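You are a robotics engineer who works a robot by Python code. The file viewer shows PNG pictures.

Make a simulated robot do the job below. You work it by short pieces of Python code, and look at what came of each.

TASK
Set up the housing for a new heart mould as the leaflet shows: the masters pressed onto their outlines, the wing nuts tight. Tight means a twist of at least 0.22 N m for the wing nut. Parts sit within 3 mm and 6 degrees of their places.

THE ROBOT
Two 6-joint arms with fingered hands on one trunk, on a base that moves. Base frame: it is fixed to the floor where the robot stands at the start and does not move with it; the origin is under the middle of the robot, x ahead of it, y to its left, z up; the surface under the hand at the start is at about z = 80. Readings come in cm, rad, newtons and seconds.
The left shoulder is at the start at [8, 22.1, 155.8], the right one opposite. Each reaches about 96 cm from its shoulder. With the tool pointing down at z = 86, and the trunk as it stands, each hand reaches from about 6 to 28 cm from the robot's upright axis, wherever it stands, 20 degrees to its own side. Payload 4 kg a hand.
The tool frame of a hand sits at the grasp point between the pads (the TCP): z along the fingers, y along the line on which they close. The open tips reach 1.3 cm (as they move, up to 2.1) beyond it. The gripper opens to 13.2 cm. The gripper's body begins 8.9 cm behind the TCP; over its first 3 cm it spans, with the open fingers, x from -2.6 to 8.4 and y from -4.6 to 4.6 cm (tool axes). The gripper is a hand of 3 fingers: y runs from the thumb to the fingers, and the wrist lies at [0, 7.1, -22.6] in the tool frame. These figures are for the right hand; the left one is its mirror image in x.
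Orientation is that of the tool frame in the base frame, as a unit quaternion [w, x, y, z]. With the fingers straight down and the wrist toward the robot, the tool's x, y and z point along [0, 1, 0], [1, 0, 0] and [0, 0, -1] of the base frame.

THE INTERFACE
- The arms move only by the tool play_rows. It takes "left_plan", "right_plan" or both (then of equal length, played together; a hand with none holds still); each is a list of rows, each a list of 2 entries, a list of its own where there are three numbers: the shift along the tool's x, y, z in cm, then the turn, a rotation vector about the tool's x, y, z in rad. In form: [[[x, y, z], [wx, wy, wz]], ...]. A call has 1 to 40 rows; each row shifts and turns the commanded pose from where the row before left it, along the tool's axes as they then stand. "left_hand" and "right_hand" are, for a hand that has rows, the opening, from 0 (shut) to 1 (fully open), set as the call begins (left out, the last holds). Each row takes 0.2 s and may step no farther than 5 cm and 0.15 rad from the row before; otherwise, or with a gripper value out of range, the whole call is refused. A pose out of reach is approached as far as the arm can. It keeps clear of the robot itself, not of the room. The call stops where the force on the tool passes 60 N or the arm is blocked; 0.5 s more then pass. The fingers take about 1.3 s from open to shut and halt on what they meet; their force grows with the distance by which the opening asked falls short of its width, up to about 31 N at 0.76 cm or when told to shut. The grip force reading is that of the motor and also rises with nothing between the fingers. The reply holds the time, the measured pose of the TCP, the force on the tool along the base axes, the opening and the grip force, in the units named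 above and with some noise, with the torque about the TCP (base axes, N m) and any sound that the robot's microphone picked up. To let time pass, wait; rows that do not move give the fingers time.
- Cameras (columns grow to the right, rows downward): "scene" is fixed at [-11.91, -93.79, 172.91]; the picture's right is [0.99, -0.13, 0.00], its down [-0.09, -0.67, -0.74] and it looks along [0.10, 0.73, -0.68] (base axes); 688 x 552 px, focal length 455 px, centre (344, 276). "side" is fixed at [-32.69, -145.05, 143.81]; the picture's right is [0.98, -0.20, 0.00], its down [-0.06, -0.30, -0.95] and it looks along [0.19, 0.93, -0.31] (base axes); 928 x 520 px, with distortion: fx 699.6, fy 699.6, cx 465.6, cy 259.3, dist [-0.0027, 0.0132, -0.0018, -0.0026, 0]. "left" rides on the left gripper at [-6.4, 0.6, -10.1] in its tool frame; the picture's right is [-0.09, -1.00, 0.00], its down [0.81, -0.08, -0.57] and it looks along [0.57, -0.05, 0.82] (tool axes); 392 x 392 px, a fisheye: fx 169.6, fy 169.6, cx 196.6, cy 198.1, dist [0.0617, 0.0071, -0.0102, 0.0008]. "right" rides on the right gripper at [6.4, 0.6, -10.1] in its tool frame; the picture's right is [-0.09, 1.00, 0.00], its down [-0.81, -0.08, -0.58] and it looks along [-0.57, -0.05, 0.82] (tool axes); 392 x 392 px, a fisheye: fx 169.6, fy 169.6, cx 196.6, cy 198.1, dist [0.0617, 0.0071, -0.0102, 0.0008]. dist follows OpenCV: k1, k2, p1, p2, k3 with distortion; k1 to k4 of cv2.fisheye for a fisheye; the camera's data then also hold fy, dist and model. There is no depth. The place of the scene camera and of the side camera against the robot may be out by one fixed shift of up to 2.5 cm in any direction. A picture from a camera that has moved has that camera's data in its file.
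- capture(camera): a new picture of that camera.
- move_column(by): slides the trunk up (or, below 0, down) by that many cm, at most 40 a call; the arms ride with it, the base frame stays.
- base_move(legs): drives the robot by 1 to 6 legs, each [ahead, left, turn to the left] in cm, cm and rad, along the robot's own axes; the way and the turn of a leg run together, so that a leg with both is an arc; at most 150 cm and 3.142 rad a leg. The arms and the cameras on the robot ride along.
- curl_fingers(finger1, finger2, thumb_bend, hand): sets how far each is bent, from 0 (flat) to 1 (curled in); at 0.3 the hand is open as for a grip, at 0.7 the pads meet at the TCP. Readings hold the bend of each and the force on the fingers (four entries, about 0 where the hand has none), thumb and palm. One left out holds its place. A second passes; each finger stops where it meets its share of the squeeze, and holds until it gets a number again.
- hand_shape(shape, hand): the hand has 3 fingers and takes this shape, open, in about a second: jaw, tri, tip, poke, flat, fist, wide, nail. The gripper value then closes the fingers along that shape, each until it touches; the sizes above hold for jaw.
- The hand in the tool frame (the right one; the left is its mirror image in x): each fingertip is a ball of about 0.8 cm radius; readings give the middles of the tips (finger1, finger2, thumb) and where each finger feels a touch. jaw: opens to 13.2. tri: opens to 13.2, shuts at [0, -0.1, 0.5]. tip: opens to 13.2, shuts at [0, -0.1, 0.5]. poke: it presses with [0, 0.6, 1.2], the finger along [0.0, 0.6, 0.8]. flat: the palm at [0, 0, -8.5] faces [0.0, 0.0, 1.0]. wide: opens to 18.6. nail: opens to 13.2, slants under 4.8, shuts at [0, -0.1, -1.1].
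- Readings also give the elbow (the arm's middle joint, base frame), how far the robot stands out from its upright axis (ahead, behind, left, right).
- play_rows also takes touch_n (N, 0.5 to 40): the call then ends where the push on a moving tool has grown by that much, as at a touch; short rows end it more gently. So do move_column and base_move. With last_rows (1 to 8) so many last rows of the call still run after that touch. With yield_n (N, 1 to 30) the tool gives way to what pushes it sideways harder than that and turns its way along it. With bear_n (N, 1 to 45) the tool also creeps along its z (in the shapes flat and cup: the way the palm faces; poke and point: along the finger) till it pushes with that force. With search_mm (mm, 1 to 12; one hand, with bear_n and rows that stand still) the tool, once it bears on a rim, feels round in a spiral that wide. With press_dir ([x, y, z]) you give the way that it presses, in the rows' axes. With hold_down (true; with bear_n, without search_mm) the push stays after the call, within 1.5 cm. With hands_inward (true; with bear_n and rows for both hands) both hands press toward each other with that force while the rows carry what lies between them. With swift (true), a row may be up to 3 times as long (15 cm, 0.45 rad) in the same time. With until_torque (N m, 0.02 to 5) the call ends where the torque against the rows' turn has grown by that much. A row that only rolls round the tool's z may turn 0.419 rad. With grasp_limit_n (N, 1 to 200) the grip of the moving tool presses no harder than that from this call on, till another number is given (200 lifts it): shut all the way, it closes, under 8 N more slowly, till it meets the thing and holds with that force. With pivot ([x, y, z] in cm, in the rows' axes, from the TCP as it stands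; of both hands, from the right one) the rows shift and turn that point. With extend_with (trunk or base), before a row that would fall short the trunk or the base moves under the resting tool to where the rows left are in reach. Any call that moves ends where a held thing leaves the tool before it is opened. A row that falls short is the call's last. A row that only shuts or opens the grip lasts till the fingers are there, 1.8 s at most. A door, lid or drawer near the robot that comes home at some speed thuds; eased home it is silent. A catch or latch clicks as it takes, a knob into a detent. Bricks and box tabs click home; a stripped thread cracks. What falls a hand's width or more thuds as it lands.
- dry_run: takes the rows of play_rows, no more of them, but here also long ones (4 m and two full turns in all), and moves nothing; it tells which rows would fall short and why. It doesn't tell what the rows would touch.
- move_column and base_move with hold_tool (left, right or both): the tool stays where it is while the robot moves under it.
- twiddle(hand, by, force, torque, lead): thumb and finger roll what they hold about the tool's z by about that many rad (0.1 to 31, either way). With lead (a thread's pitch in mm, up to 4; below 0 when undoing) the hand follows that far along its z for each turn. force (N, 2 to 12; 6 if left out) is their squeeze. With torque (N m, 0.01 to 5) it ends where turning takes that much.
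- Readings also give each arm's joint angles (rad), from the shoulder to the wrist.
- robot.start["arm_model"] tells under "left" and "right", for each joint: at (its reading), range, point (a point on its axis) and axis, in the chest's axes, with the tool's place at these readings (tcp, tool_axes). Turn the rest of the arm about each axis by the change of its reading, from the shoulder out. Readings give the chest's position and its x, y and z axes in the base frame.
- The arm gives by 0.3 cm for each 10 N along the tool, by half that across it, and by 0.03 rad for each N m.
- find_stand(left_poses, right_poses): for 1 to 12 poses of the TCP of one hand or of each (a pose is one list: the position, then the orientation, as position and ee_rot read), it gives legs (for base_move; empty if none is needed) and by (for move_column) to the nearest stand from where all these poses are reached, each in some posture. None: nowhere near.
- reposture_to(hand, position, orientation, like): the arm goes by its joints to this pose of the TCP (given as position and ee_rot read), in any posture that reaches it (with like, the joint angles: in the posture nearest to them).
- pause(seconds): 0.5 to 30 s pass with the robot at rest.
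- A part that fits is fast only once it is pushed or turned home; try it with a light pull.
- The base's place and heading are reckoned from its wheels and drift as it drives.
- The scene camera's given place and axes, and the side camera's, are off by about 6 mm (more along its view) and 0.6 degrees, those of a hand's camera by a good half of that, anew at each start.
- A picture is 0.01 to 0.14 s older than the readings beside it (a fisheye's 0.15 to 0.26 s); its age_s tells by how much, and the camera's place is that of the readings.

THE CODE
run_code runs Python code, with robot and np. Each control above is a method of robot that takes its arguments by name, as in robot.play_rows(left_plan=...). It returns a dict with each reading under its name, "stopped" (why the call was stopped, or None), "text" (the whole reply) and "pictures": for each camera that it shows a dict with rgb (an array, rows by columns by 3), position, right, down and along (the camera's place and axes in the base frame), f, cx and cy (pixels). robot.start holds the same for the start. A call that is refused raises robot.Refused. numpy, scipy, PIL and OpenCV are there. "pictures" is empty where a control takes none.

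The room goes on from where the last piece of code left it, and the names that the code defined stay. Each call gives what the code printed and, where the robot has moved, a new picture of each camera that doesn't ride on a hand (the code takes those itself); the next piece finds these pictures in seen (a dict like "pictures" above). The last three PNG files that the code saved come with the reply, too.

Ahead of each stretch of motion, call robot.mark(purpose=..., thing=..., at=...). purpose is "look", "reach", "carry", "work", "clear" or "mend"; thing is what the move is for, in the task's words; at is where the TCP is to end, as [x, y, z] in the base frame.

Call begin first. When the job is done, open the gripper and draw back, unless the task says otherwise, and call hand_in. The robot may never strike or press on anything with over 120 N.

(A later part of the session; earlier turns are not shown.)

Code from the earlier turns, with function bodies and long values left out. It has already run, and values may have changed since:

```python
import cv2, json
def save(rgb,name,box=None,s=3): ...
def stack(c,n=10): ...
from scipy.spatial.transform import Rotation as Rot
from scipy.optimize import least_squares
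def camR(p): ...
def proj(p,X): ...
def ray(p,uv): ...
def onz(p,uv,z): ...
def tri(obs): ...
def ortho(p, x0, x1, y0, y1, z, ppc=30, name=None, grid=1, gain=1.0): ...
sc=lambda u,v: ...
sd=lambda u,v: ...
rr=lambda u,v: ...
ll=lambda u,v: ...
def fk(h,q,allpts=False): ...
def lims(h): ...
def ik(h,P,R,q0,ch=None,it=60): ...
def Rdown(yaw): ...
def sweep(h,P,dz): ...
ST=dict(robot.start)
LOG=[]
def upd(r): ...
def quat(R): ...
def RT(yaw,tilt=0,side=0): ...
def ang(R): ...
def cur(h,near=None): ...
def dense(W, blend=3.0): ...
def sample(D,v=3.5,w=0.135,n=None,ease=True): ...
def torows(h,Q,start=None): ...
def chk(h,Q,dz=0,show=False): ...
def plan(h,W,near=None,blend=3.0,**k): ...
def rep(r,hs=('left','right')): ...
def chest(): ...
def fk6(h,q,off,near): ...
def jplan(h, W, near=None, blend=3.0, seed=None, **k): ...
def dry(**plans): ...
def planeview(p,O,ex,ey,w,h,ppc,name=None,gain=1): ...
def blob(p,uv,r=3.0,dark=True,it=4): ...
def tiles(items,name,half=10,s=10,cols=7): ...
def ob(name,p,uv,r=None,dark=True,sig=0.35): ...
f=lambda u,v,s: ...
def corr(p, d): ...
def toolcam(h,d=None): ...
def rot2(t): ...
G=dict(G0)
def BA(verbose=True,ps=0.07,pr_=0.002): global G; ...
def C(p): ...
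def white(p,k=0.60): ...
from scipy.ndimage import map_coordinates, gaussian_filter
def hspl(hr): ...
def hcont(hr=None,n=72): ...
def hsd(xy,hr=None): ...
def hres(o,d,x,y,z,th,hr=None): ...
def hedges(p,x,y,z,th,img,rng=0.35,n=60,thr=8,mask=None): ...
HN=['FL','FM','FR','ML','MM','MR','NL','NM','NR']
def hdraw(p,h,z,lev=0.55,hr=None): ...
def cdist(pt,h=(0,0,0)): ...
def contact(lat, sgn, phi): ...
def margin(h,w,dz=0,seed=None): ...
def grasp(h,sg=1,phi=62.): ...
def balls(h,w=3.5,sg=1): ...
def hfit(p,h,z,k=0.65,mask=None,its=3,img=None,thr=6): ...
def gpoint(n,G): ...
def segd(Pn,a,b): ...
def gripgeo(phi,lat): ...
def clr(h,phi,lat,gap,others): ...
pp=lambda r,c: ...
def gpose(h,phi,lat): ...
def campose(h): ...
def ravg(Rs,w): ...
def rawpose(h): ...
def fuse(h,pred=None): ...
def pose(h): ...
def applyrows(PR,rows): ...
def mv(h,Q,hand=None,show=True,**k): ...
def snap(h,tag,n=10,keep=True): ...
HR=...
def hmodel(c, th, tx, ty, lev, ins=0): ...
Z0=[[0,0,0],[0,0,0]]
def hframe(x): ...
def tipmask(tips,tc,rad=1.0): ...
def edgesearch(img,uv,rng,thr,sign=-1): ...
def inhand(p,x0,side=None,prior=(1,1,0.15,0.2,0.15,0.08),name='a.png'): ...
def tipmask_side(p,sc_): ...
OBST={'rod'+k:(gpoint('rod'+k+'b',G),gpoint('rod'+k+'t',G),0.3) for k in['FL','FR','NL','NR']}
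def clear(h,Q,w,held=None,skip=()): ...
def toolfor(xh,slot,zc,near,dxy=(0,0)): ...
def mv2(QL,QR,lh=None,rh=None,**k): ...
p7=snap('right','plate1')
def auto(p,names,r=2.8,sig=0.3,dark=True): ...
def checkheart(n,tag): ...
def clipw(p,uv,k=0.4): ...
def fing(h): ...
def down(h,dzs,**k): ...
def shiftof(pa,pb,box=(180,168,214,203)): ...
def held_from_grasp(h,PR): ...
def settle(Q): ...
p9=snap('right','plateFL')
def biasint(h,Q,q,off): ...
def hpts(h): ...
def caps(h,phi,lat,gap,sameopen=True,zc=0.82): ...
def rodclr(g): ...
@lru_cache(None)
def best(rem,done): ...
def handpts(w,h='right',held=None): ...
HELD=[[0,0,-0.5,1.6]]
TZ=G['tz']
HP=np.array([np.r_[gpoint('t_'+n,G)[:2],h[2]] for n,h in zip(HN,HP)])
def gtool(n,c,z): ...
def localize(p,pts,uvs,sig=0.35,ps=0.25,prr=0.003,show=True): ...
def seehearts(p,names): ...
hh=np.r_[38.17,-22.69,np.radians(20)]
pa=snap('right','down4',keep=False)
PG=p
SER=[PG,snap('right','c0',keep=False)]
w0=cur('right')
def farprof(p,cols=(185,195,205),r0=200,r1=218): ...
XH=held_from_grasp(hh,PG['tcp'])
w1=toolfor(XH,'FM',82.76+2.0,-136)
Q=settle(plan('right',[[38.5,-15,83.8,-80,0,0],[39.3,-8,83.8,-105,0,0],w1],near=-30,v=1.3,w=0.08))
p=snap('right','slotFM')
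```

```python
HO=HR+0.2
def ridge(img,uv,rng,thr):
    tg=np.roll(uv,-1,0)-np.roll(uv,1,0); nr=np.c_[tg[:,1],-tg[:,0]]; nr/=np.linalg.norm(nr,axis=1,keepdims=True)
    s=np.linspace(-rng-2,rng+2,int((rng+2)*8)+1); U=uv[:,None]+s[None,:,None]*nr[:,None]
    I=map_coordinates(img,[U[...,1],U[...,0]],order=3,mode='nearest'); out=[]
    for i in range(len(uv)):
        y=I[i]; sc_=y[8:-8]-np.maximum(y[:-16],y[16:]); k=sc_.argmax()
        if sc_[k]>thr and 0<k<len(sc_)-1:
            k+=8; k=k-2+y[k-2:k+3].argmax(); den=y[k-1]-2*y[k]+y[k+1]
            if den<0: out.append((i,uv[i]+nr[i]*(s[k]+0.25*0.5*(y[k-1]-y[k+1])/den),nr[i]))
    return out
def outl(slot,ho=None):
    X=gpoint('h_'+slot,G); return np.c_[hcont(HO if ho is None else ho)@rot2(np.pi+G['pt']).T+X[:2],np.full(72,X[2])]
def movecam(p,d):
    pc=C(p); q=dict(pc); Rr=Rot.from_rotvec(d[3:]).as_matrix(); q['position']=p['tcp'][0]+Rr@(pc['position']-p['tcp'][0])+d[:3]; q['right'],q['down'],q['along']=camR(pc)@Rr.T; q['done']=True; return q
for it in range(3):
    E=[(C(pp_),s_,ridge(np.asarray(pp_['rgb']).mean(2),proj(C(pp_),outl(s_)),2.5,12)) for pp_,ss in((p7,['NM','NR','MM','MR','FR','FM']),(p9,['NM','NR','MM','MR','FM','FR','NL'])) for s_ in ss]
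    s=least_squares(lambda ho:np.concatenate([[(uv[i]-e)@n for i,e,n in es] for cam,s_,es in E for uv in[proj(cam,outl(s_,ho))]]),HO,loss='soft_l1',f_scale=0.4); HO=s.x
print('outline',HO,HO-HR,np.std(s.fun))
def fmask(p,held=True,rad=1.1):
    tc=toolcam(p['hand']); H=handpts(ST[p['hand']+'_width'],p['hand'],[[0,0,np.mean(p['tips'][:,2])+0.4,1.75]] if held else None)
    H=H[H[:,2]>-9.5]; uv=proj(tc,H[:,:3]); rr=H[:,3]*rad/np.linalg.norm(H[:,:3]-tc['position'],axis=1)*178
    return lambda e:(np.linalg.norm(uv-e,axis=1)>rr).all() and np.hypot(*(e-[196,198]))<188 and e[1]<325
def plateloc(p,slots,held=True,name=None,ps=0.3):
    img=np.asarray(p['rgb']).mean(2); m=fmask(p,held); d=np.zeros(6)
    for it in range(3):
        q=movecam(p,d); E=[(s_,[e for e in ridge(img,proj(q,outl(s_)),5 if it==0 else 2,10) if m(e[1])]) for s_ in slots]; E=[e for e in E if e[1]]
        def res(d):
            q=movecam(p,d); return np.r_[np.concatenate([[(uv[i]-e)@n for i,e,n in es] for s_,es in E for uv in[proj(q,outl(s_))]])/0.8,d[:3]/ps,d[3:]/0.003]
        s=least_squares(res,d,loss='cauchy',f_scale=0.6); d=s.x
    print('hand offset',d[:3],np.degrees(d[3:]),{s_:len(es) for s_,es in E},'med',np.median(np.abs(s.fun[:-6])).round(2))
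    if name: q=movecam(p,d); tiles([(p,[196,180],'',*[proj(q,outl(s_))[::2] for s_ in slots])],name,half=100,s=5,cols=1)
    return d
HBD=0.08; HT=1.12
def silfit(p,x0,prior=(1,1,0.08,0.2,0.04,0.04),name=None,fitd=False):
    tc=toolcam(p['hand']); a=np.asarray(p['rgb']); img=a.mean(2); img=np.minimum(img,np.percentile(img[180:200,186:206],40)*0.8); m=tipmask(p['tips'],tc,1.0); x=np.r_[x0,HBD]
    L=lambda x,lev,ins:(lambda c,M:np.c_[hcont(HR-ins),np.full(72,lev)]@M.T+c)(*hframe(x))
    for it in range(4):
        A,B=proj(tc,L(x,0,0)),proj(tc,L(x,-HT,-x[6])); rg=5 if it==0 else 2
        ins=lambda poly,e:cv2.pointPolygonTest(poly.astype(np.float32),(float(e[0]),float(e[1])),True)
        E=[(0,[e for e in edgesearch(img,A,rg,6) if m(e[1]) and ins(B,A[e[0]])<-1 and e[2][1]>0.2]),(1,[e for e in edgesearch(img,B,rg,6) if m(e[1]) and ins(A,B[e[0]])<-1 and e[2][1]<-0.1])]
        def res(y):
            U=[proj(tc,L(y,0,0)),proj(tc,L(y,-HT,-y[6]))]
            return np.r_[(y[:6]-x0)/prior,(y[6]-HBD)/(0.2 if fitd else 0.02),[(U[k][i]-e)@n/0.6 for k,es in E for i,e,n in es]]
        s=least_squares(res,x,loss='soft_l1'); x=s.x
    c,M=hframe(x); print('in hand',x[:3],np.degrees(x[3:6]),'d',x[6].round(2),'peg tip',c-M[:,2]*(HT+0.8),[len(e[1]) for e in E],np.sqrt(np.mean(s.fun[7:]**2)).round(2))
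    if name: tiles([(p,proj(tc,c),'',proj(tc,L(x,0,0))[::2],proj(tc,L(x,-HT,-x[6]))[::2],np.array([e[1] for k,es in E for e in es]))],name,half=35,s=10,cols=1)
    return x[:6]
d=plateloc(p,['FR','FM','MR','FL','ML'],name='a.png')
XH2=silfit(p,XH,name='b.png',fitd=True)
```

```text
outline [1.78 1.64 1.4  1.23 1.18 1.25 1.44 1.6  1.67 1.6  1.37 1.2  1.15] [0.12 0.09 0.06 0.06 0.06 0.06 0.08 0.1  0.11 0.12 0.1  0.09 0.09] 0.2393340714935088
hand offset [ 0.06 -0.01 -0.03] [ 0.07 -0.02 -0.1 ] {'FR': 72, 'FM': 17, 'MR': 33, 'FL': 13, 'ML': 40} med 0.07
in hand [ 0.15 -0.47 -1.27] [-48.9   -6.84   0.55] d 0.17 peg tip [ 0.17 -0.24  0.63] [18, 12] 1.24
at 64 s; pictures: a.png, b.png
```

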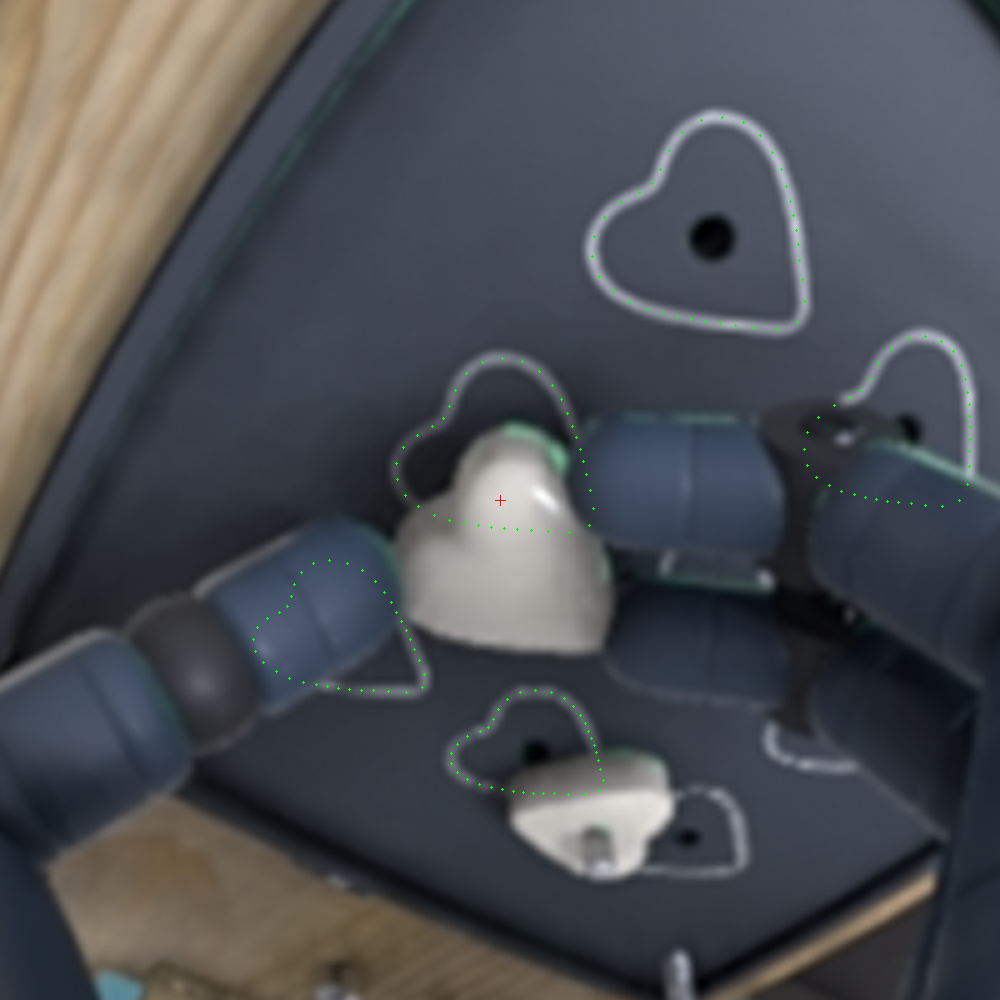

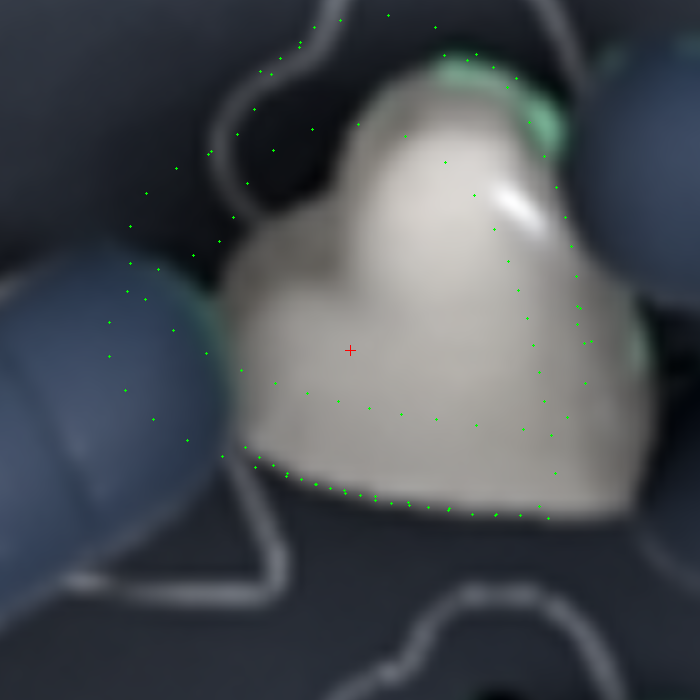

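```python
from scipy.ndimage import grey_opening
DISC=np.hypot(*np.mgrid[-2:3,-2:3])<=2.3
def silfit(p,x0,prior=(1,1,0.08,0.2,0.03,0.03),name=None,fitd=False,img=None):
    tc=toolcam(p['hand']); a=np.asarray(p['rgb'])
    if img is None:
        img=grey_opening(np.maximum(a[...,0],a[...,1]),footprint=DISC); img=np.minimum(img,np.percentile(img[180:200,186:206],40)*0.7)
    m=tipmask(p['tips'],tc,0.97); x=np.r_[x0,HBD]
    L=lambda x,lev,ins:(lambda c,M:np.c_[hcont(HR-ins),np.full(72,lev)]@M.T+c)(*hframe(x))
    for it in range(5):
        A,B=proj(tc,L(x,0,0)),proj(tc,L(x,-HT,-x[6])); rg=6 if it<2 else 2
        ins=lambda poly,e:cv2.pointPolygonTest(poly.astype(np.float32),(float(e[0]),float(e[1])),True)
        E=[(0,[e for e in edgesearch(img,A,rg,6) if m(e[1]) and ins(B,A[e[0]])<-1 and e[2][1]>0.2]),(1,[e for e in edgesearch(img,B,rg,6) if m(e[1]) and ins(A,B[e[0]])<-1 and e[2][1]<0.0])]
        def res(y):
            U=[proj(tc,L(y,0,0)),proj(tc,L(y,-HT,-y[6]))]
            return np.r_[(y[:6]-x0)/prior,(y[6]-HBD)/(0.2 if fitd else 0.02),[(U[k][i]-e)@n/0.6 for k,es in E for i,e,n in es]]
        s=least_squares(res,x,loss='soft_l1'); x=s.x
    c,M=hframe(x); print('in hand',x[:3],np.degrees(x[3:6]),'d',x[6].round(2),'peg tip',c-M[:,2]*(HT+0.8),[len(e[1]) for e in E],np.sqrt(np.mean(s.fun[7:]**2)).round(2))
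    if name: tiles([(p,proj(tc,c),'',proj(tc,L(x,0,0))[::2],proj(tc,L(x,-HT,-x[6]))[::2],np.array([e[1] for k,es in E for e in es]))],name,half=35,s=10,cols=1)
    return x[:6]
XH2=silfit(p,XH+[0,0.25,0,0,0,0],name='b.png',fitd=True)
for pp_ in(pa,PG):
    h,ne,e,ed=hfit(pp_,np.r_[38.2,-22.65,hh[2]],TZ,img=clipw(pp_,[196,192]),mask=tipmask(pp_['tips'],toolcam('right'))); x=held_from_grasp(h,pp_['tcp']); print(h,x[:3],np.degrees(x[3:]))
```

```text
in hand [-0.09  0.17 -1.23] [-45.46  -0.41  -0.12] d 0.03 peg tip [-0.09  0.19  0.69] [20, 21] 0.36
[ 38.38 -22.8    0.33] [ 0.02 -0.01 -1.25] [-45.96  -0.13   0.14]
[ 38.47 -22.65   0.36] [-0.04  0.15 -1.27] [-44.27  -0.1    0.15]
at 64 s; pictures: b.png
```

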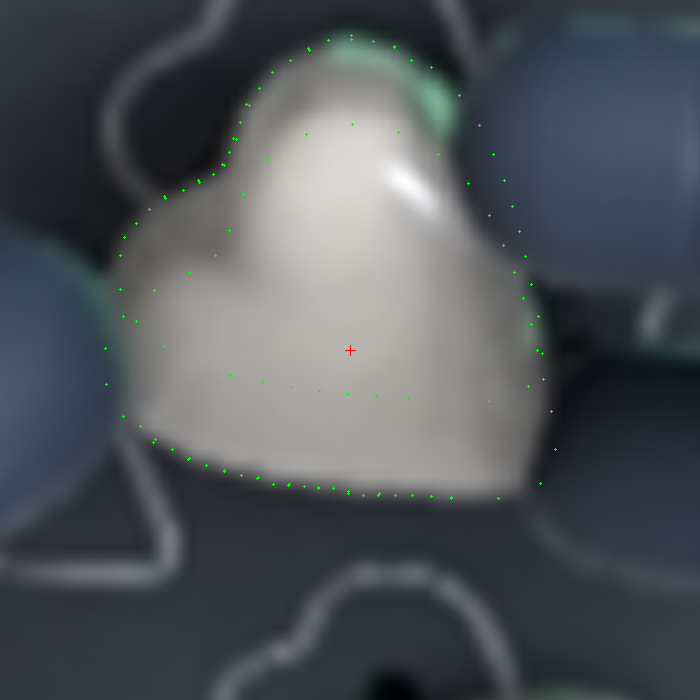

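```python
HBD=0.04
def settle(Q,n=2): return np.vstack([Q]+[Q[-1:]]*n)
def aim(xh,slot,d,near):
    c,M=hframe(xh); P_,R_=pose('right'); 
    yaw=np.degrees(np.pi+G['pt']-d[5])-np.degrees(xh[3]); yaw+=360*np.round((near-yaw)/360)
    tip=c-M[:,2]*(HT+0.5); R=Rdown(yaw)
    return np.r_[gpoint('h_'+slot,G)[:2]-d[:2]-(R@tip)[:2],yaw]
g=aim(XH2,'FM',d,-136); print(g,cur('right',-136))
robot.mark(purpose='carry',thing='heart master',at=[g[0],g[1],81.7])
Q=np.array([[g[0],g[1],z,g[2],0,0] for z in[83.2,82.9,82.7,82.55,82.4,82.25,82.1,81.95,81.8,81.7,81.6,81.5]])
r=mv('right',Q,touch_n=2.5); fing('right')
p=snap('right','ins',keep=False); save(p['rgb'],'r.png',box=(140,130,260,230),s=7)
```

```text
[  43.23   -0.76 -135.82] [  43.02   -0.75   83.53 -136.39   -0.18    0.04]
t=67.2 stopped=None
 right [  43.37   -0.71   81.5  -135.86   -0.21    0.02] F=[-0.5  0.1  2.3] T=[-0.04 -0.03  0.01] w=2.15 gf=4.3
 ff [1.8, 3.7, 0.0, 0.1, 4.5, 0.1] tips [[1.22, 1.58, -1.08], [-1.21, 1.87, -1.11], [0.07, -2.08, -1.15]] ['right_touch: [[0.83, 1.09, -0.69], [-0.97, 1.34, -1.05], [-0.12, -1.4, -1.05]]'] []
at 67 s; pictures: scene, side, r.png
```

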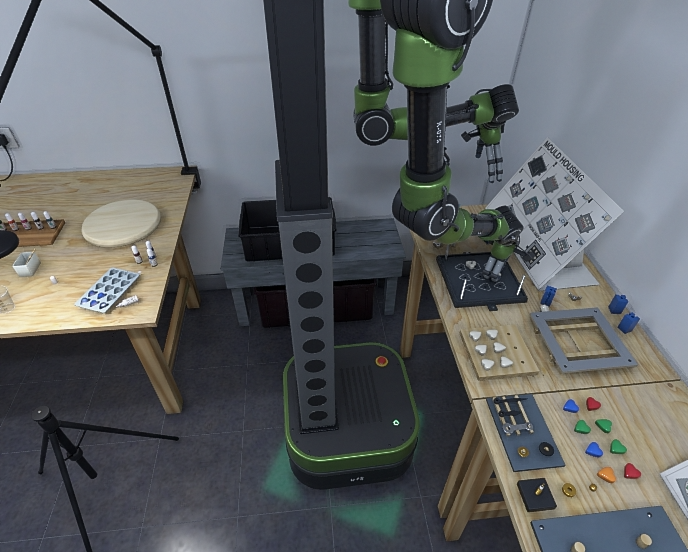

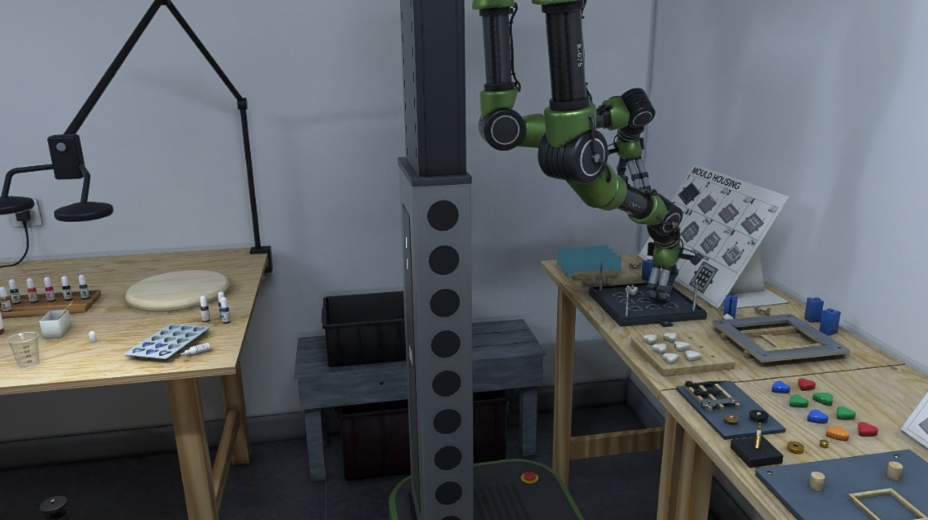

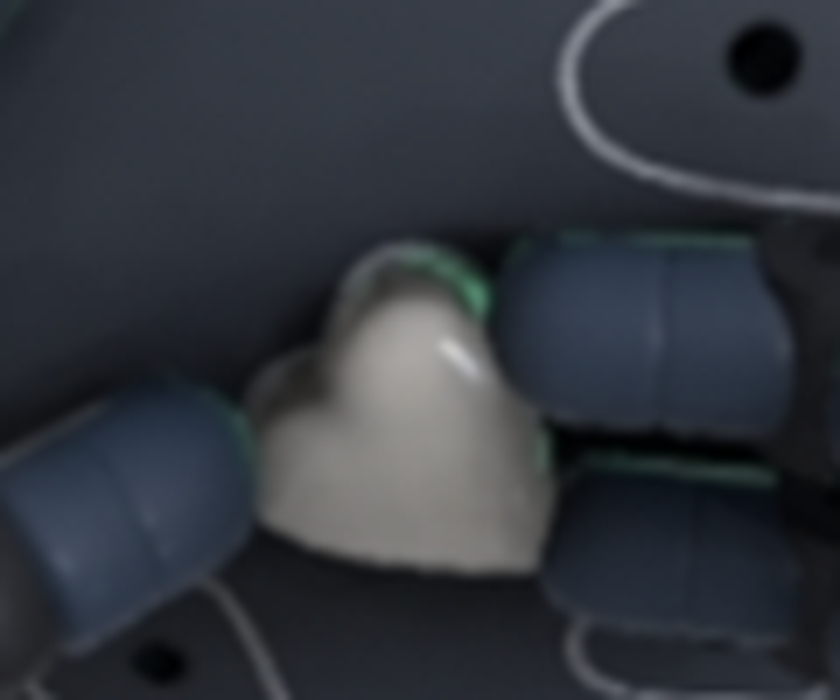

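```python
robot.mark(purpose='work',thing='heart master',at=[g[0],g[1],81.4])
r=mv('right',[Z0]*5,bear_n=12); fing('right'); print([l for l in r['text'].split('\n') if not l.startswith('left')][-12:], r['right_mean force'])
p_=snap('right','ins2',keep=False); tiles([(p,[196,190],'in'),(p_,[196,190],'pressed')],'b.png',half=36,s=9,cols=2); print(farprof(p),farprof(p_))
```

```text
t=68.5 stopped=None
 right [  43.45   -0.56   81.3  -136.07   -0.24    0.1 ] F=[-2.7 -0.5 12.9] T=[ 0.02 -0.05  0.02] w=2.29 gf=6.5
 ff [4.8, 6.2, 0.1, 0.1, 9.7, 0.0] tips [[1.2, 1.72, -1.02], [-1.2, 1.99, -1.13], [0.02, -1.96, -1.33]] ['right_touch: [[0.87, 1.29, -0.59], [-1.0, 1.5, -1.06], [-0.15, -1.56, -0.72]]'] ['heard: snap']
['right_finger forces: [4.8, 6.2, 0.1, 0.1, 9.7, 0.0]', 'right_fingertips: [[1.2, 1.72, -1.02], [-1.2, 1.99, -1.13], [0.02, -1.96, -1.33]]', 'right_touch: [[0.87, 1.29, -0.59], [-1.0, 1.5, -1.06], [-0.15, -1.56, -0.72]]', 'right_joint angles: [-0.501, 0.021, 0.0, 1.14, 0.358, -0.504, 2.618]', 'right_elbow: [12.02, -19.87, 120.98]', "right joints allow a turn about the tool's z of: [0.0, -2.094]", 'trunk travel left (down, up): [-83.6, 0.4]', 'robot x, y, heading: [-0.24, -0.15, -0.0]', 'stands out: [49.8, 29.0, 35.7, 31.8]', 'chest position: [-0.04, 0.04, 158.4]', 'chest axes: [[1.0, 0.0, -0.0004], [0.0, 1.0, -0.0003], [0.0004, 0.0003, 1.0]]', 'heard: snap'] [-2.49, 0.16, 9.17]
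[208.0, 210.2, 211.2] [209.1, 211.4, 212.5]
at 68 s; pictures: scene, side, b.png
```

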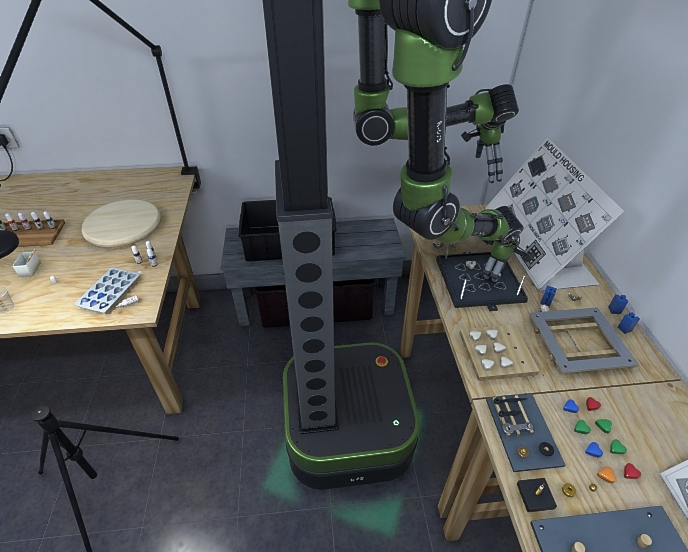

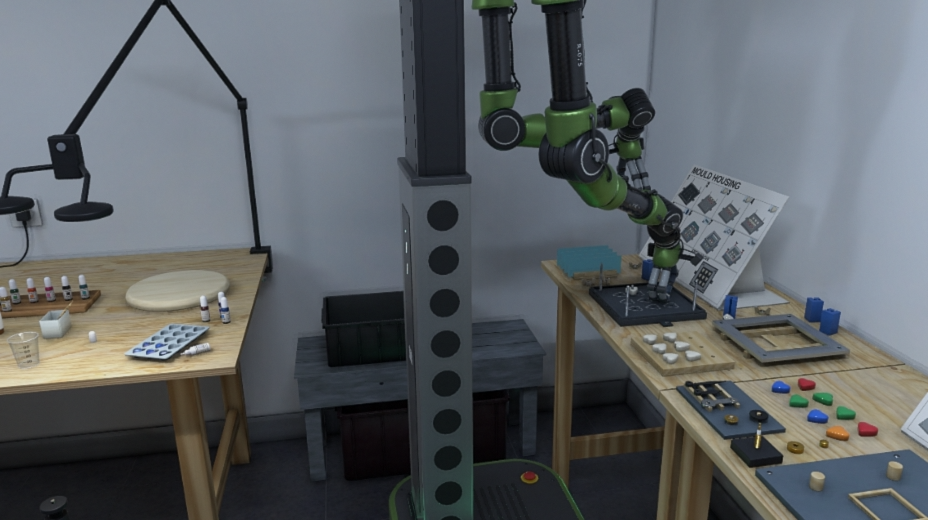

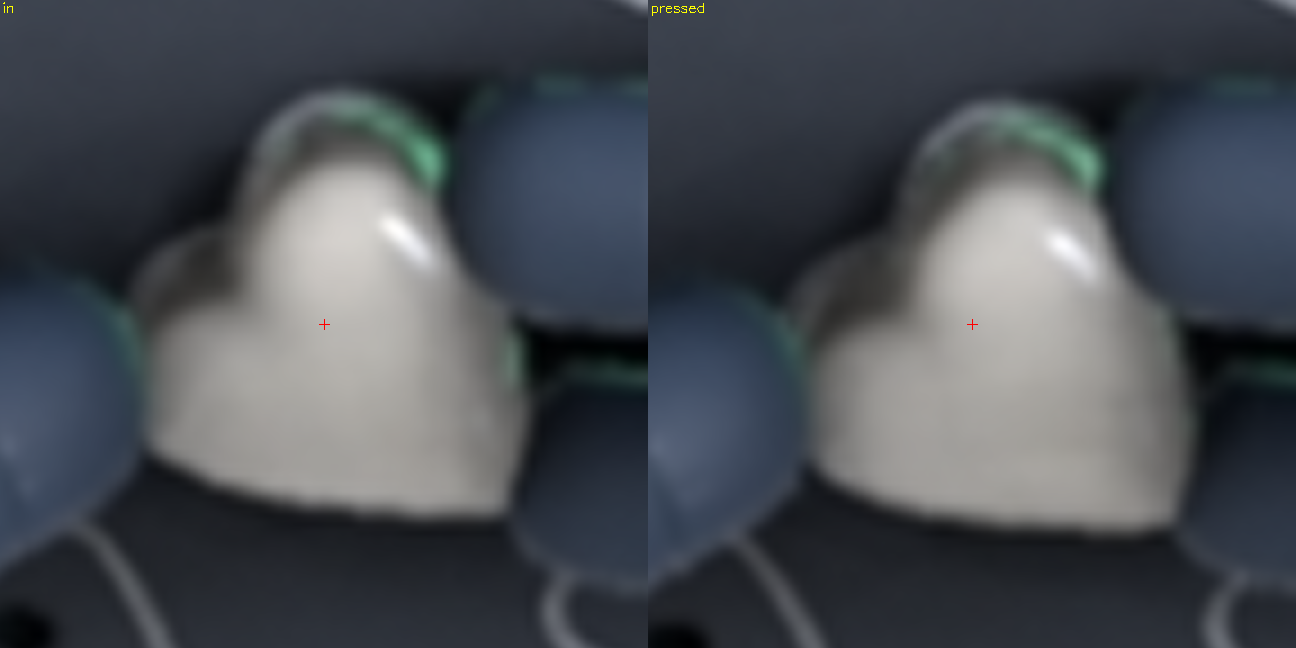

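```python
r=down('right',[-0.2,-0.2,-0.15,-0.12,-0.1,0,0,0]); fing('right'); print(r['right_mean force'])
p_=snap('right','pull',keep=False); tiles([(p,[196,190],'in'),(p_,[196,190],'pulled')],'b.png',half=36,s=9,cols=2); print(farprof(p_))
```

```text
t=70.1 stopped=None
 right [  43.35   -0.7    81.54 -135.95   -0.12    0.1 ] F=[-1.5  0.3 -3.2] T=[ 0.   -0.07  0.04] w=2.21 gf=5.9
 ff [2.2, 3.6, 0.0, 0.0, 3.1, 0.0] tips [[1.06, 1.58, -1.12], [-1.25, 1.97, -1.13], [0.0, -2.18, -1.27]] ['right_touch: [[0.73, 1.15, -0.66], [-1.01, 1.37, -1.06], [-0.23, -1.41, -1.0]]'] []
[-1.78, 0.54, -2.24]
[208.1, 210.2, 211.3]
at 70 s; pictures: scene, side, b.png
```

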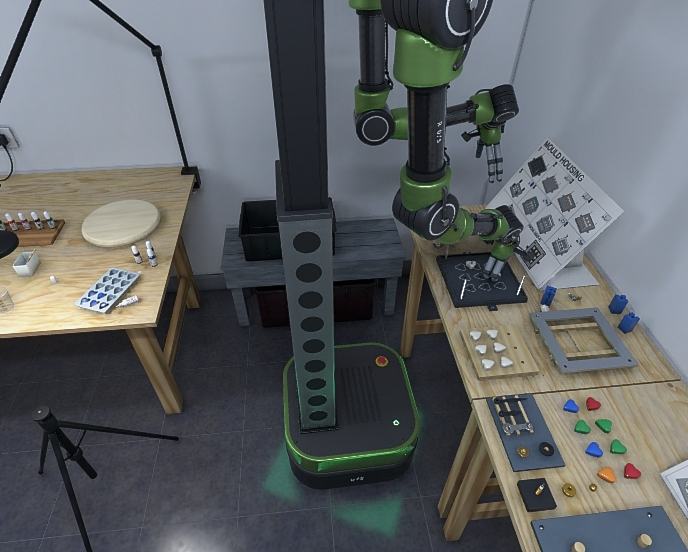

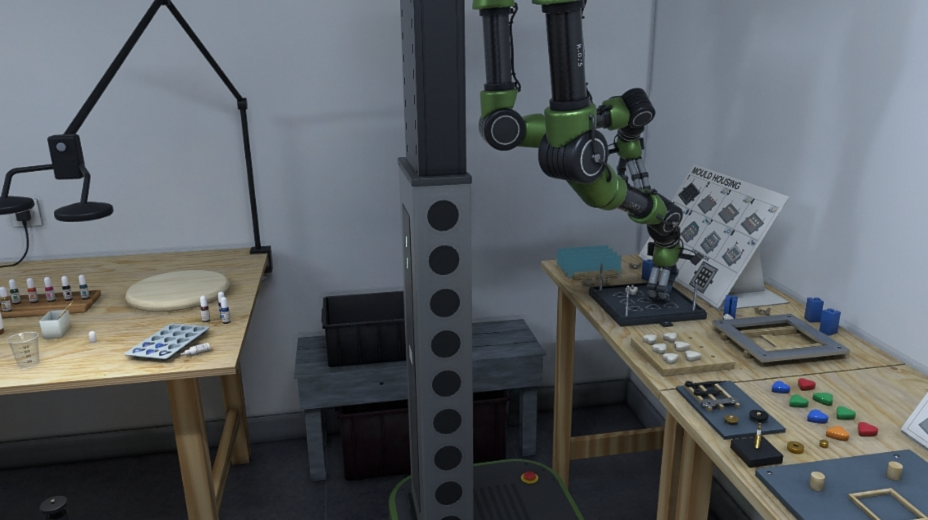

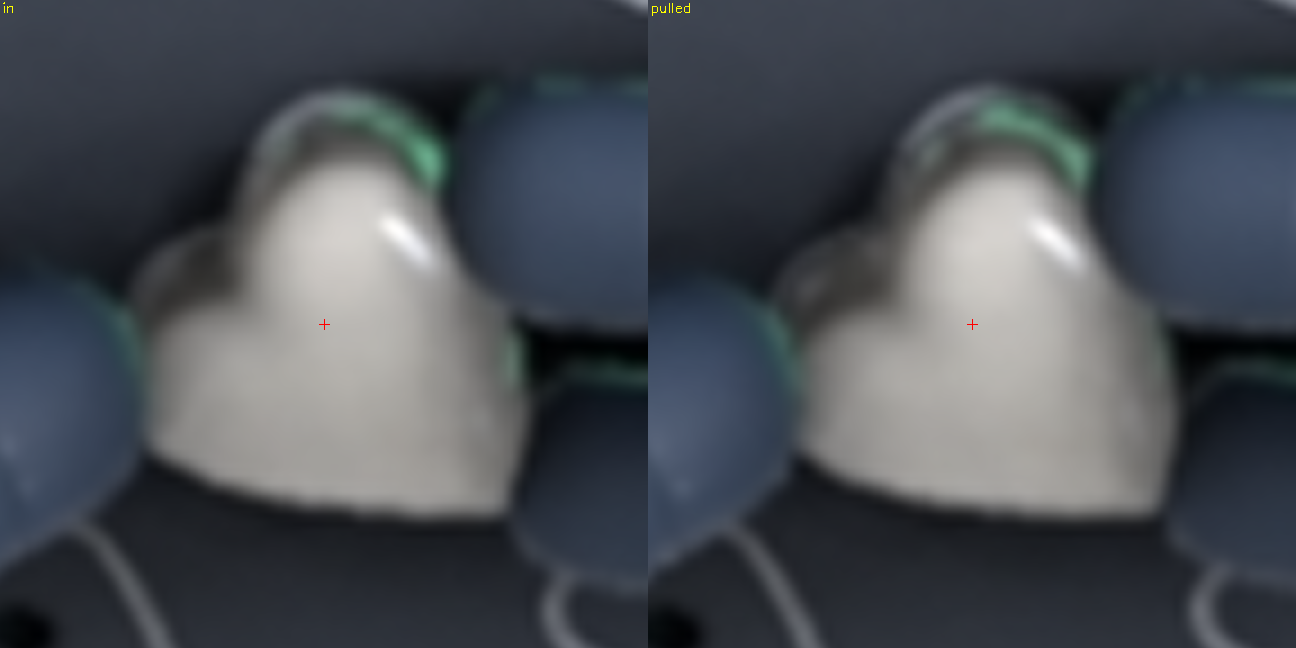

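```python
FILLED=['FM']; TRAY=['ML','MM','MR','NL','NM','NR']
def gate(yaw):
    s=np.sign(yaw); return [[38.9,-7.5,0,s*103,0,0],[38.5,-14.5,0,s*80,0,0]]
def fetch(n,c,go=True,via=None,zt=84.6):
    w0=cur('right',LASTYAW); w=gtool(n,c,83.5); a,b=gate(w0[3]); a[2]=b[2]=zt
    W=[np.r_[w0[:2],83.6,w0[3],0,0]]+([a,b] if via is None else via)+[np.r_[w[:2]+(np.array(b[:2])-w[:2])*0.1,84.3,w[3]+(b[3]-w[3])*0.08,2,0],w]
    Q=plan('right',W,near=LASTYAW,blend=2.5,v=3.0,w=0.135); Q=settle(np.vstack([w0,w0+[0,0,0.5,0,0,0],Q[(Q[:,2]>w0[2]+0.9)]]))
    ck=chk('right',Q); cl=clear('right',Q,3.5); print(ck,cl)
    if not go or 'bad=[]' not in ck or min(v for k,v in cl.items())<0.8: return Q
    robot.mark(purpose='reach',thing='heart master',at=[w[0],w[1],81.5])
    r=mv('right',Q,hand=3.5/13.2); fing('right')
    p,h,ed=checkheart(n,'pre'+n); tiles([(p,proj(C(p),np.r_[h[:2],TZ+.55]),n,ed)],'a.png',half=60,s=6,cols=1); return h
LASTYAW=-136
n,c,slot='MM',(45,-0.2),'FR'
h=fetch(n,c)
```

```text
n=28 bad=[] margins=[1.37 1.02 1.13 2.13 0.05 0.35] end=[ 0.06 -0.08  1.33 -0.38 -1.85 -0.57] {'rodFL': 2.0, 'rodFR': 2.6, 'rodNR': 3.2, 'lowz': 81.8}
t=77.6 stopped=None
 right [ 33.75 -27.49  83.59  29.97  -0.13  -0.07] F=[-0.2 -0.6  1. ] T=[-0.01  0.    0.  ] w=3.44 gf=0.1
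 ff [0.0, 0.1, 0.0, 0.0, 0.0, 0.0] tips [[1.22, 2.53, -1.07], [-1.21, 2.65, -1.06], [-0.06, -2.59, -1.21]] [] []
seen MM [ 33.82 -27.12] -12.7 model [ 33.76 -27.29] -15.0 60 0.015
at 78 s; pictures: scene, side, a.png
```

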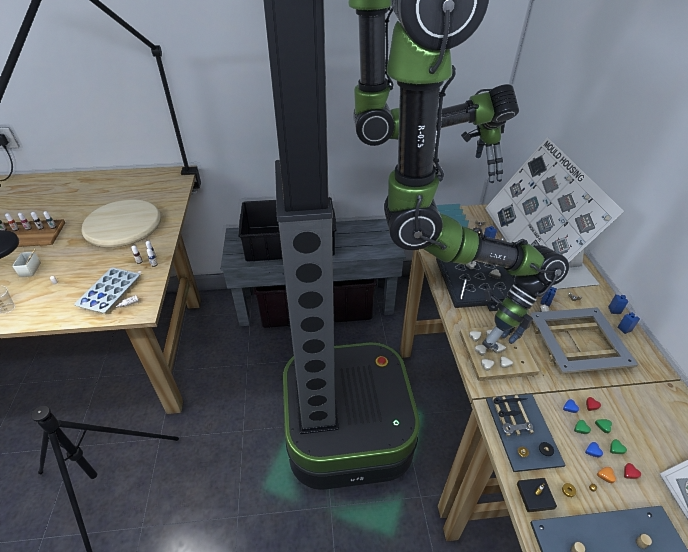

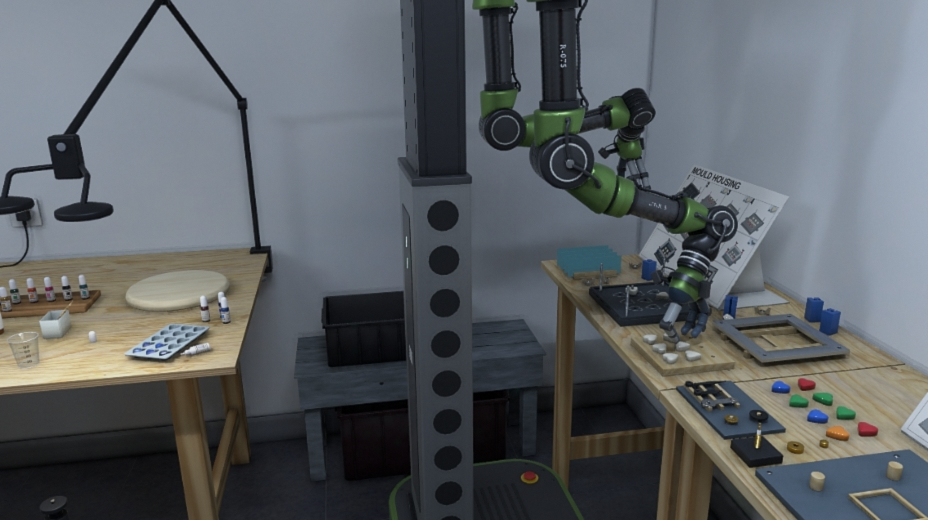

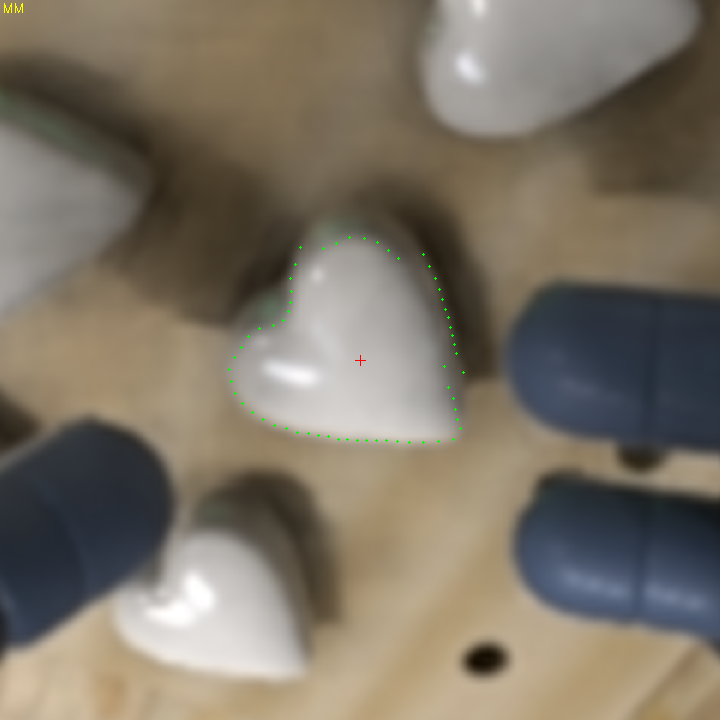

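```python
def touches(h='right'):
    l=[l for l in ST['text'].split('\n') if l.startswith(h+'_touch')]
    return eval(l[0].split(':',1)[1].replace('-,','None,').replace('-]','None]')) if l else [None]*3
def pick(n,c,h,zs=(82.9,82.4,82.0,81.75,81.6,81.5,81.4,81.3,81.2,81.1,81.0)):
    global XH,PG
    hh=(HP[HN.index(n)]+h)/2; hh[2]=HP[HN.index(n),2]; g=gpose(hh,*c)
    r=mv('right',np.array([[g[0],g[1],z,g[2],0,0] for z in zs]),touch_n=2.5); fing('right')
    if pose('right')[0][2]>81.75: print('HIGH TOUCH'); return False
    r=mv('right',[Z0]*5,hand=0,grasp_limit_n=6,bear_n=3); fing('right')
    PG=snap('right','grip'+n,keep=False); XH=np.array([-0.1*np.sign(c[0]),0.17,-1.23,-np.radians(c[0]),0,0])
    ok=2.0<ST['right_width']<2.5 and all(t is not None for t in touches()); TRAY.remove(n) if ok else None
    return ok
def carry(slot,c,via=None,zc=83.7,wr=0.088):
    global LASTYAW,PS
    w1=toolfor(XH,slot,84.7,-136 if c[0]>0 else 133); w1[4:]=0; w0=cur('right',0); a,b=gate(w1[3]); a[2]=b[2]=zc
    robot.mark(purpose='carry',thing='heart master',at=[w1[0],w1[1],81.4])
    W=[np.r_[w0[:2],zc,w0[3],0,0]]+([b,a] if via is None else via)+[w1]
    D=dense([w0+[0,0,1.3,0,0,0]]+W,blend=0.7); Q=sample(D,v=1.4,w=wr)
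    Q=settle(np.vstack([w0+[0,0,0.3,0,0,0],w0+[0,0,0.8,0,0,0],w0+[0,0,1.3,0,0,0],Q]))
    ck=chk('right',Q); cl=clear('right',Q,2.2,HELD); print(ck,cl)
    if 'bad=[]' not in ck or min(v for k,v in cl.items())<0.8: print('NOT MOVED'); return False
    k=len(Q) if len(Q)<=40 else len(Q)//2
    for part in([Q[:k],Q[k:]] if k<len(Q) else [Q]):
        r=mv('right',part); fing('right')
        if r['stopped']: return False
    LASTYAW=w1[3]; PS=snap('right','slot'+slot); return True
def look_slot(slot):
    global XH2,DD
    DD=plateloc(PS,[s for s in HN if s not in FILLED],name='a.png'); XH2=silfit(PS,XH,name='b.png')
if pick(n,c,h) and carry(slot,c): look_slot(slot)
```

```text
t=80.1 stopped=stopped in row 10 (right hand): the force on the tool changed by as much as was asked; the commanded pose now lies on the row's line, as far along as the tool got
 right [ 33.76 -27.3   81.53  29.88  -0.07   0.26] F=[ 0.4 -0.3  1.3] T=[0.02 0.02 0.01] w=3.44 gf=0.0
 ff [0.0, 0.1, 0.0, 0.0, 0.9, 0.0] tips [[1.22, 2.53, -1.07], [-1.21, 2.65, -1.06], [0.08, -2.65, -1.14]] ['right_touch: [-, -, [-0.33, -2.61, -0.09]]'] []
t=82.5 stopped=None
 right [ 33.73 -27.42  81.42  29.9   -0.01   0.24] F=[-0.2 -0.3  4.9] T=[-0.02  0.04  0.03] w=2.28 gf=5.6
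 ff [2.4, 3.0, 0.1, 0.1, 8.8, 0.0] tips [[1.22, 1.85, -1.07], [-1.21, 2.0, -1.09], [-0.02, -2.03, -1.18]] ['right_touch: [[0.91, 1.21, -1.16], [-1.0, 1.42, -1.15], [0.04, -1.53, -0.81]]'] []
n=41 bad=[] margins=[1.49 1.03 1.18 2.12 0.05 0.5 ] end=[-0.38 -0.07  1.32  0.42 -0.64  2.5 ] {'rodFR': 3.2, 'rodNR': 3.5, 'lowz': 80.3}
t=87.1 stopped=None
 right [ 37.15 -18.22  83.66 -47.77   0.07   0.06] F=[ 0.7 -0.3 -0.8] T=[ 0.   -0.01  0.01] w=2.24 gf=6.6
 ff [2.5, 2.9, 0.0, 0.0, 5.1, 0.0] tips [[1.22, 1.85, -1.07], [-1.21, 2.0, -1.09], [-0.02, -2.03, -1.18]] ['right_touch: [[0.86, 1.17, -1.04], [-0.94, 1.43, -1.09], [0.04, -1.29, -1.0]]'] []
t=91.9 stopped=None
 right [  43.21   -5.31   83.4  -136.4    -0.04    0.03] F=[ 0.3  0.1 -0.1] T=[ 0.    0.02 -0.01] w=2.24 gf=5.6
 ff [3.0, 2.5, 0.0, 0.1, 5.2, 0.1] tips [[1.22, 1.85, -1.07], [-1.21, 2.0, -1.09], [-0.02, -2.03, -1.18]] ['right_touch: [[0.8, 1.2, -0.87], [-1.01, 1.43, -1.17], [0.11, -1.29, -1.04]]'] []
hand offset [-0.01 -0.02 -0.07] [ 0.    0.04 -0.11] {'FL': 44, 'FR': 12, 'ML': 48, 'MM': 70, 'MR': 1, 'NL': 50, 'NM': 72, 'NR': 16} med 0.1
in hand [ 0.01  0.22 -1.15] [-47.71   0.81   0.21] d 0.03 peg tip [0.02 0.2  0.77] [20, 25] 0.37
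at 92 s; pictures: scene, side, a.png, b.png
```

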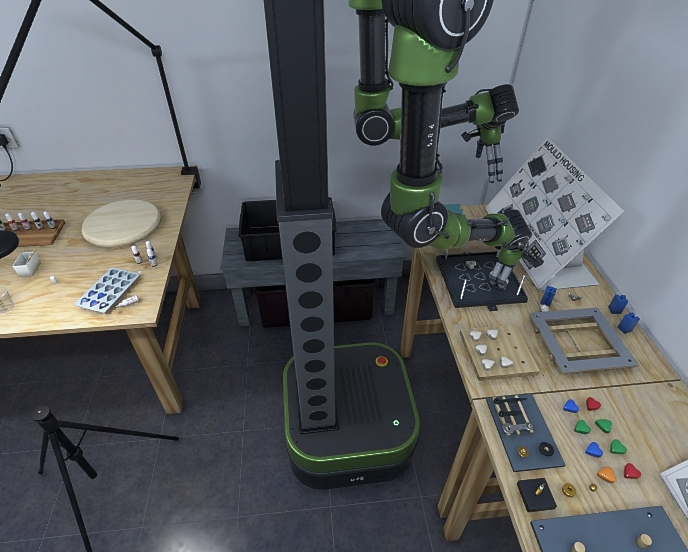

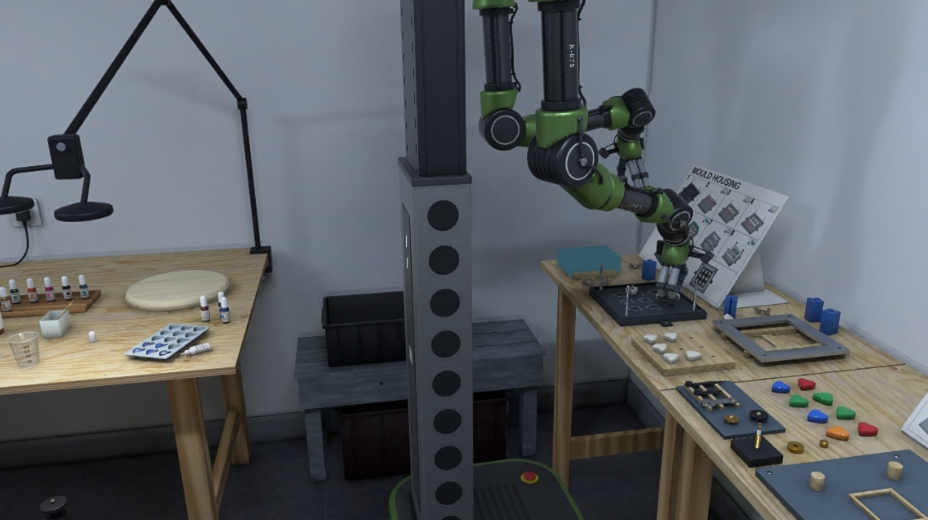

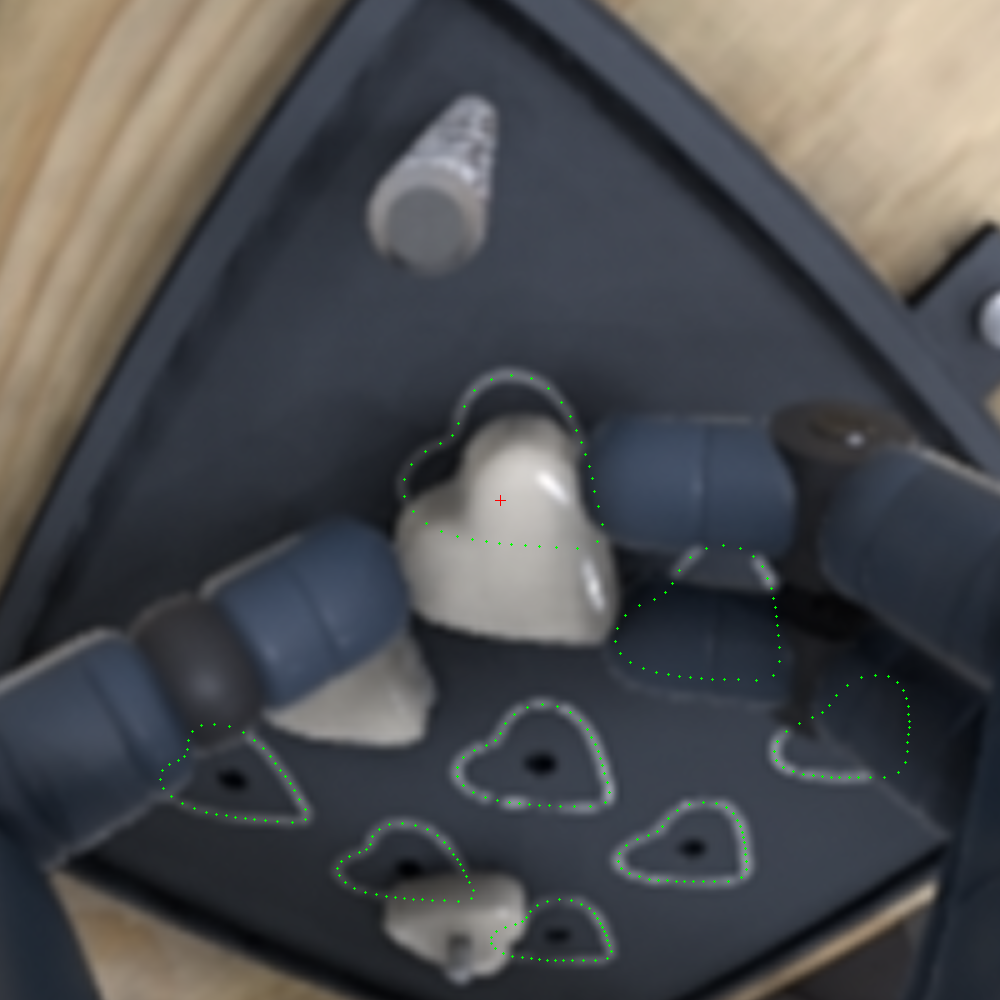

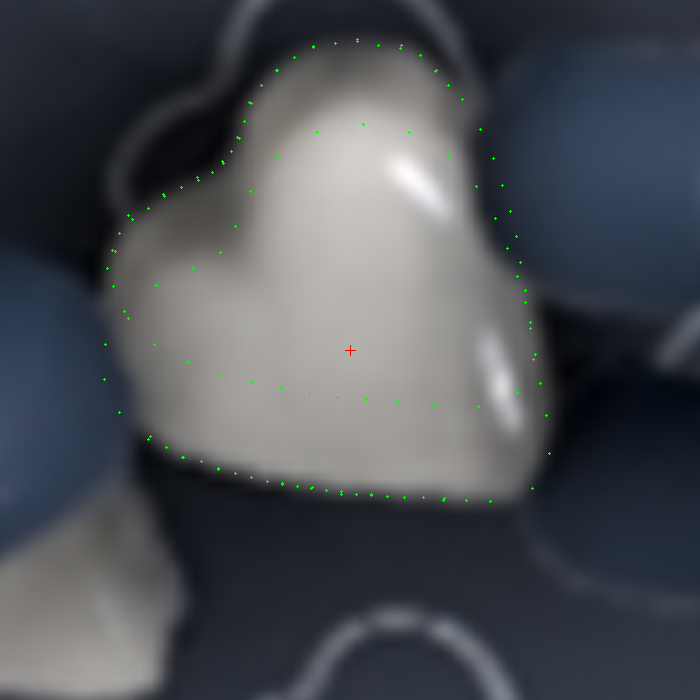

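```python
def insert(slot):
    global LASTYAW
    g=aim(XH2,slot,DD,LASTYAW); LASTYAW=g[2]; print('aim',g,'from',cur('right',LASTYAW)); z0=pose('right')[0][2]
    zs=[z for z in[83.1,82.8,82.6,82.45,82.3,82.1,81.9,81.7,81.55,81.45] if z<z0-0.1]
    r=mv('right',np.array([[g[0],g[1],z,g[2],0,0] for z in zs]),touch_n=2.5); fing('right')
    if pose('right')[0][2]>81.8: print('HIGH TOUCH'); return False
    robot.mark(purpose='work',thing='heart master',at=[g[0],g[1],81.3])
    r=mv('right',[Z0]*5,bear_n=12); fing('right')
    ok=any('snap' in l['text'] for l in LOG[-2:])
    if ok: FILLED.append(slot)
    p=snap('right','in'+slot,keep=False); save(p['rgb'],'r.png',box=(120,120,280,260),s=5); return ok
print(insert(slot))
```

```text
aim [  43.13   -5.15 -133.57] from [  43.21   -5.31   83.4  -136.4    -0.04    0.03]
t=93.9 stopped=stopped in row 7 (right hand): the force on the tool changed by as much as was asked; the commanded pose now lies on the row's line, as far along as the tool got
 right [  43.08   -5.15   82.31 -133.79   -0.08    0.05] F=[ 0.5 -0.3 -0.2] T=[ 0.01  0.03 -0.02] w=2.25 gf=6.3
 ff [3.3, 2.9, 0.0, 0.0, 5.7, 0.0] tips [[1.22, 1.85, -1.07], [-1.21, 2.0, -1.09], [-0.02, -2.03, -1.18]] ['right_touch: [[0.78, 1.16, -0.98], [-1.04, 1.43, -1.09], [0.14, -1.3, -1.04]]'] []
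HIGH TOUCH
False
at 94 s; pictures: scene, side
```

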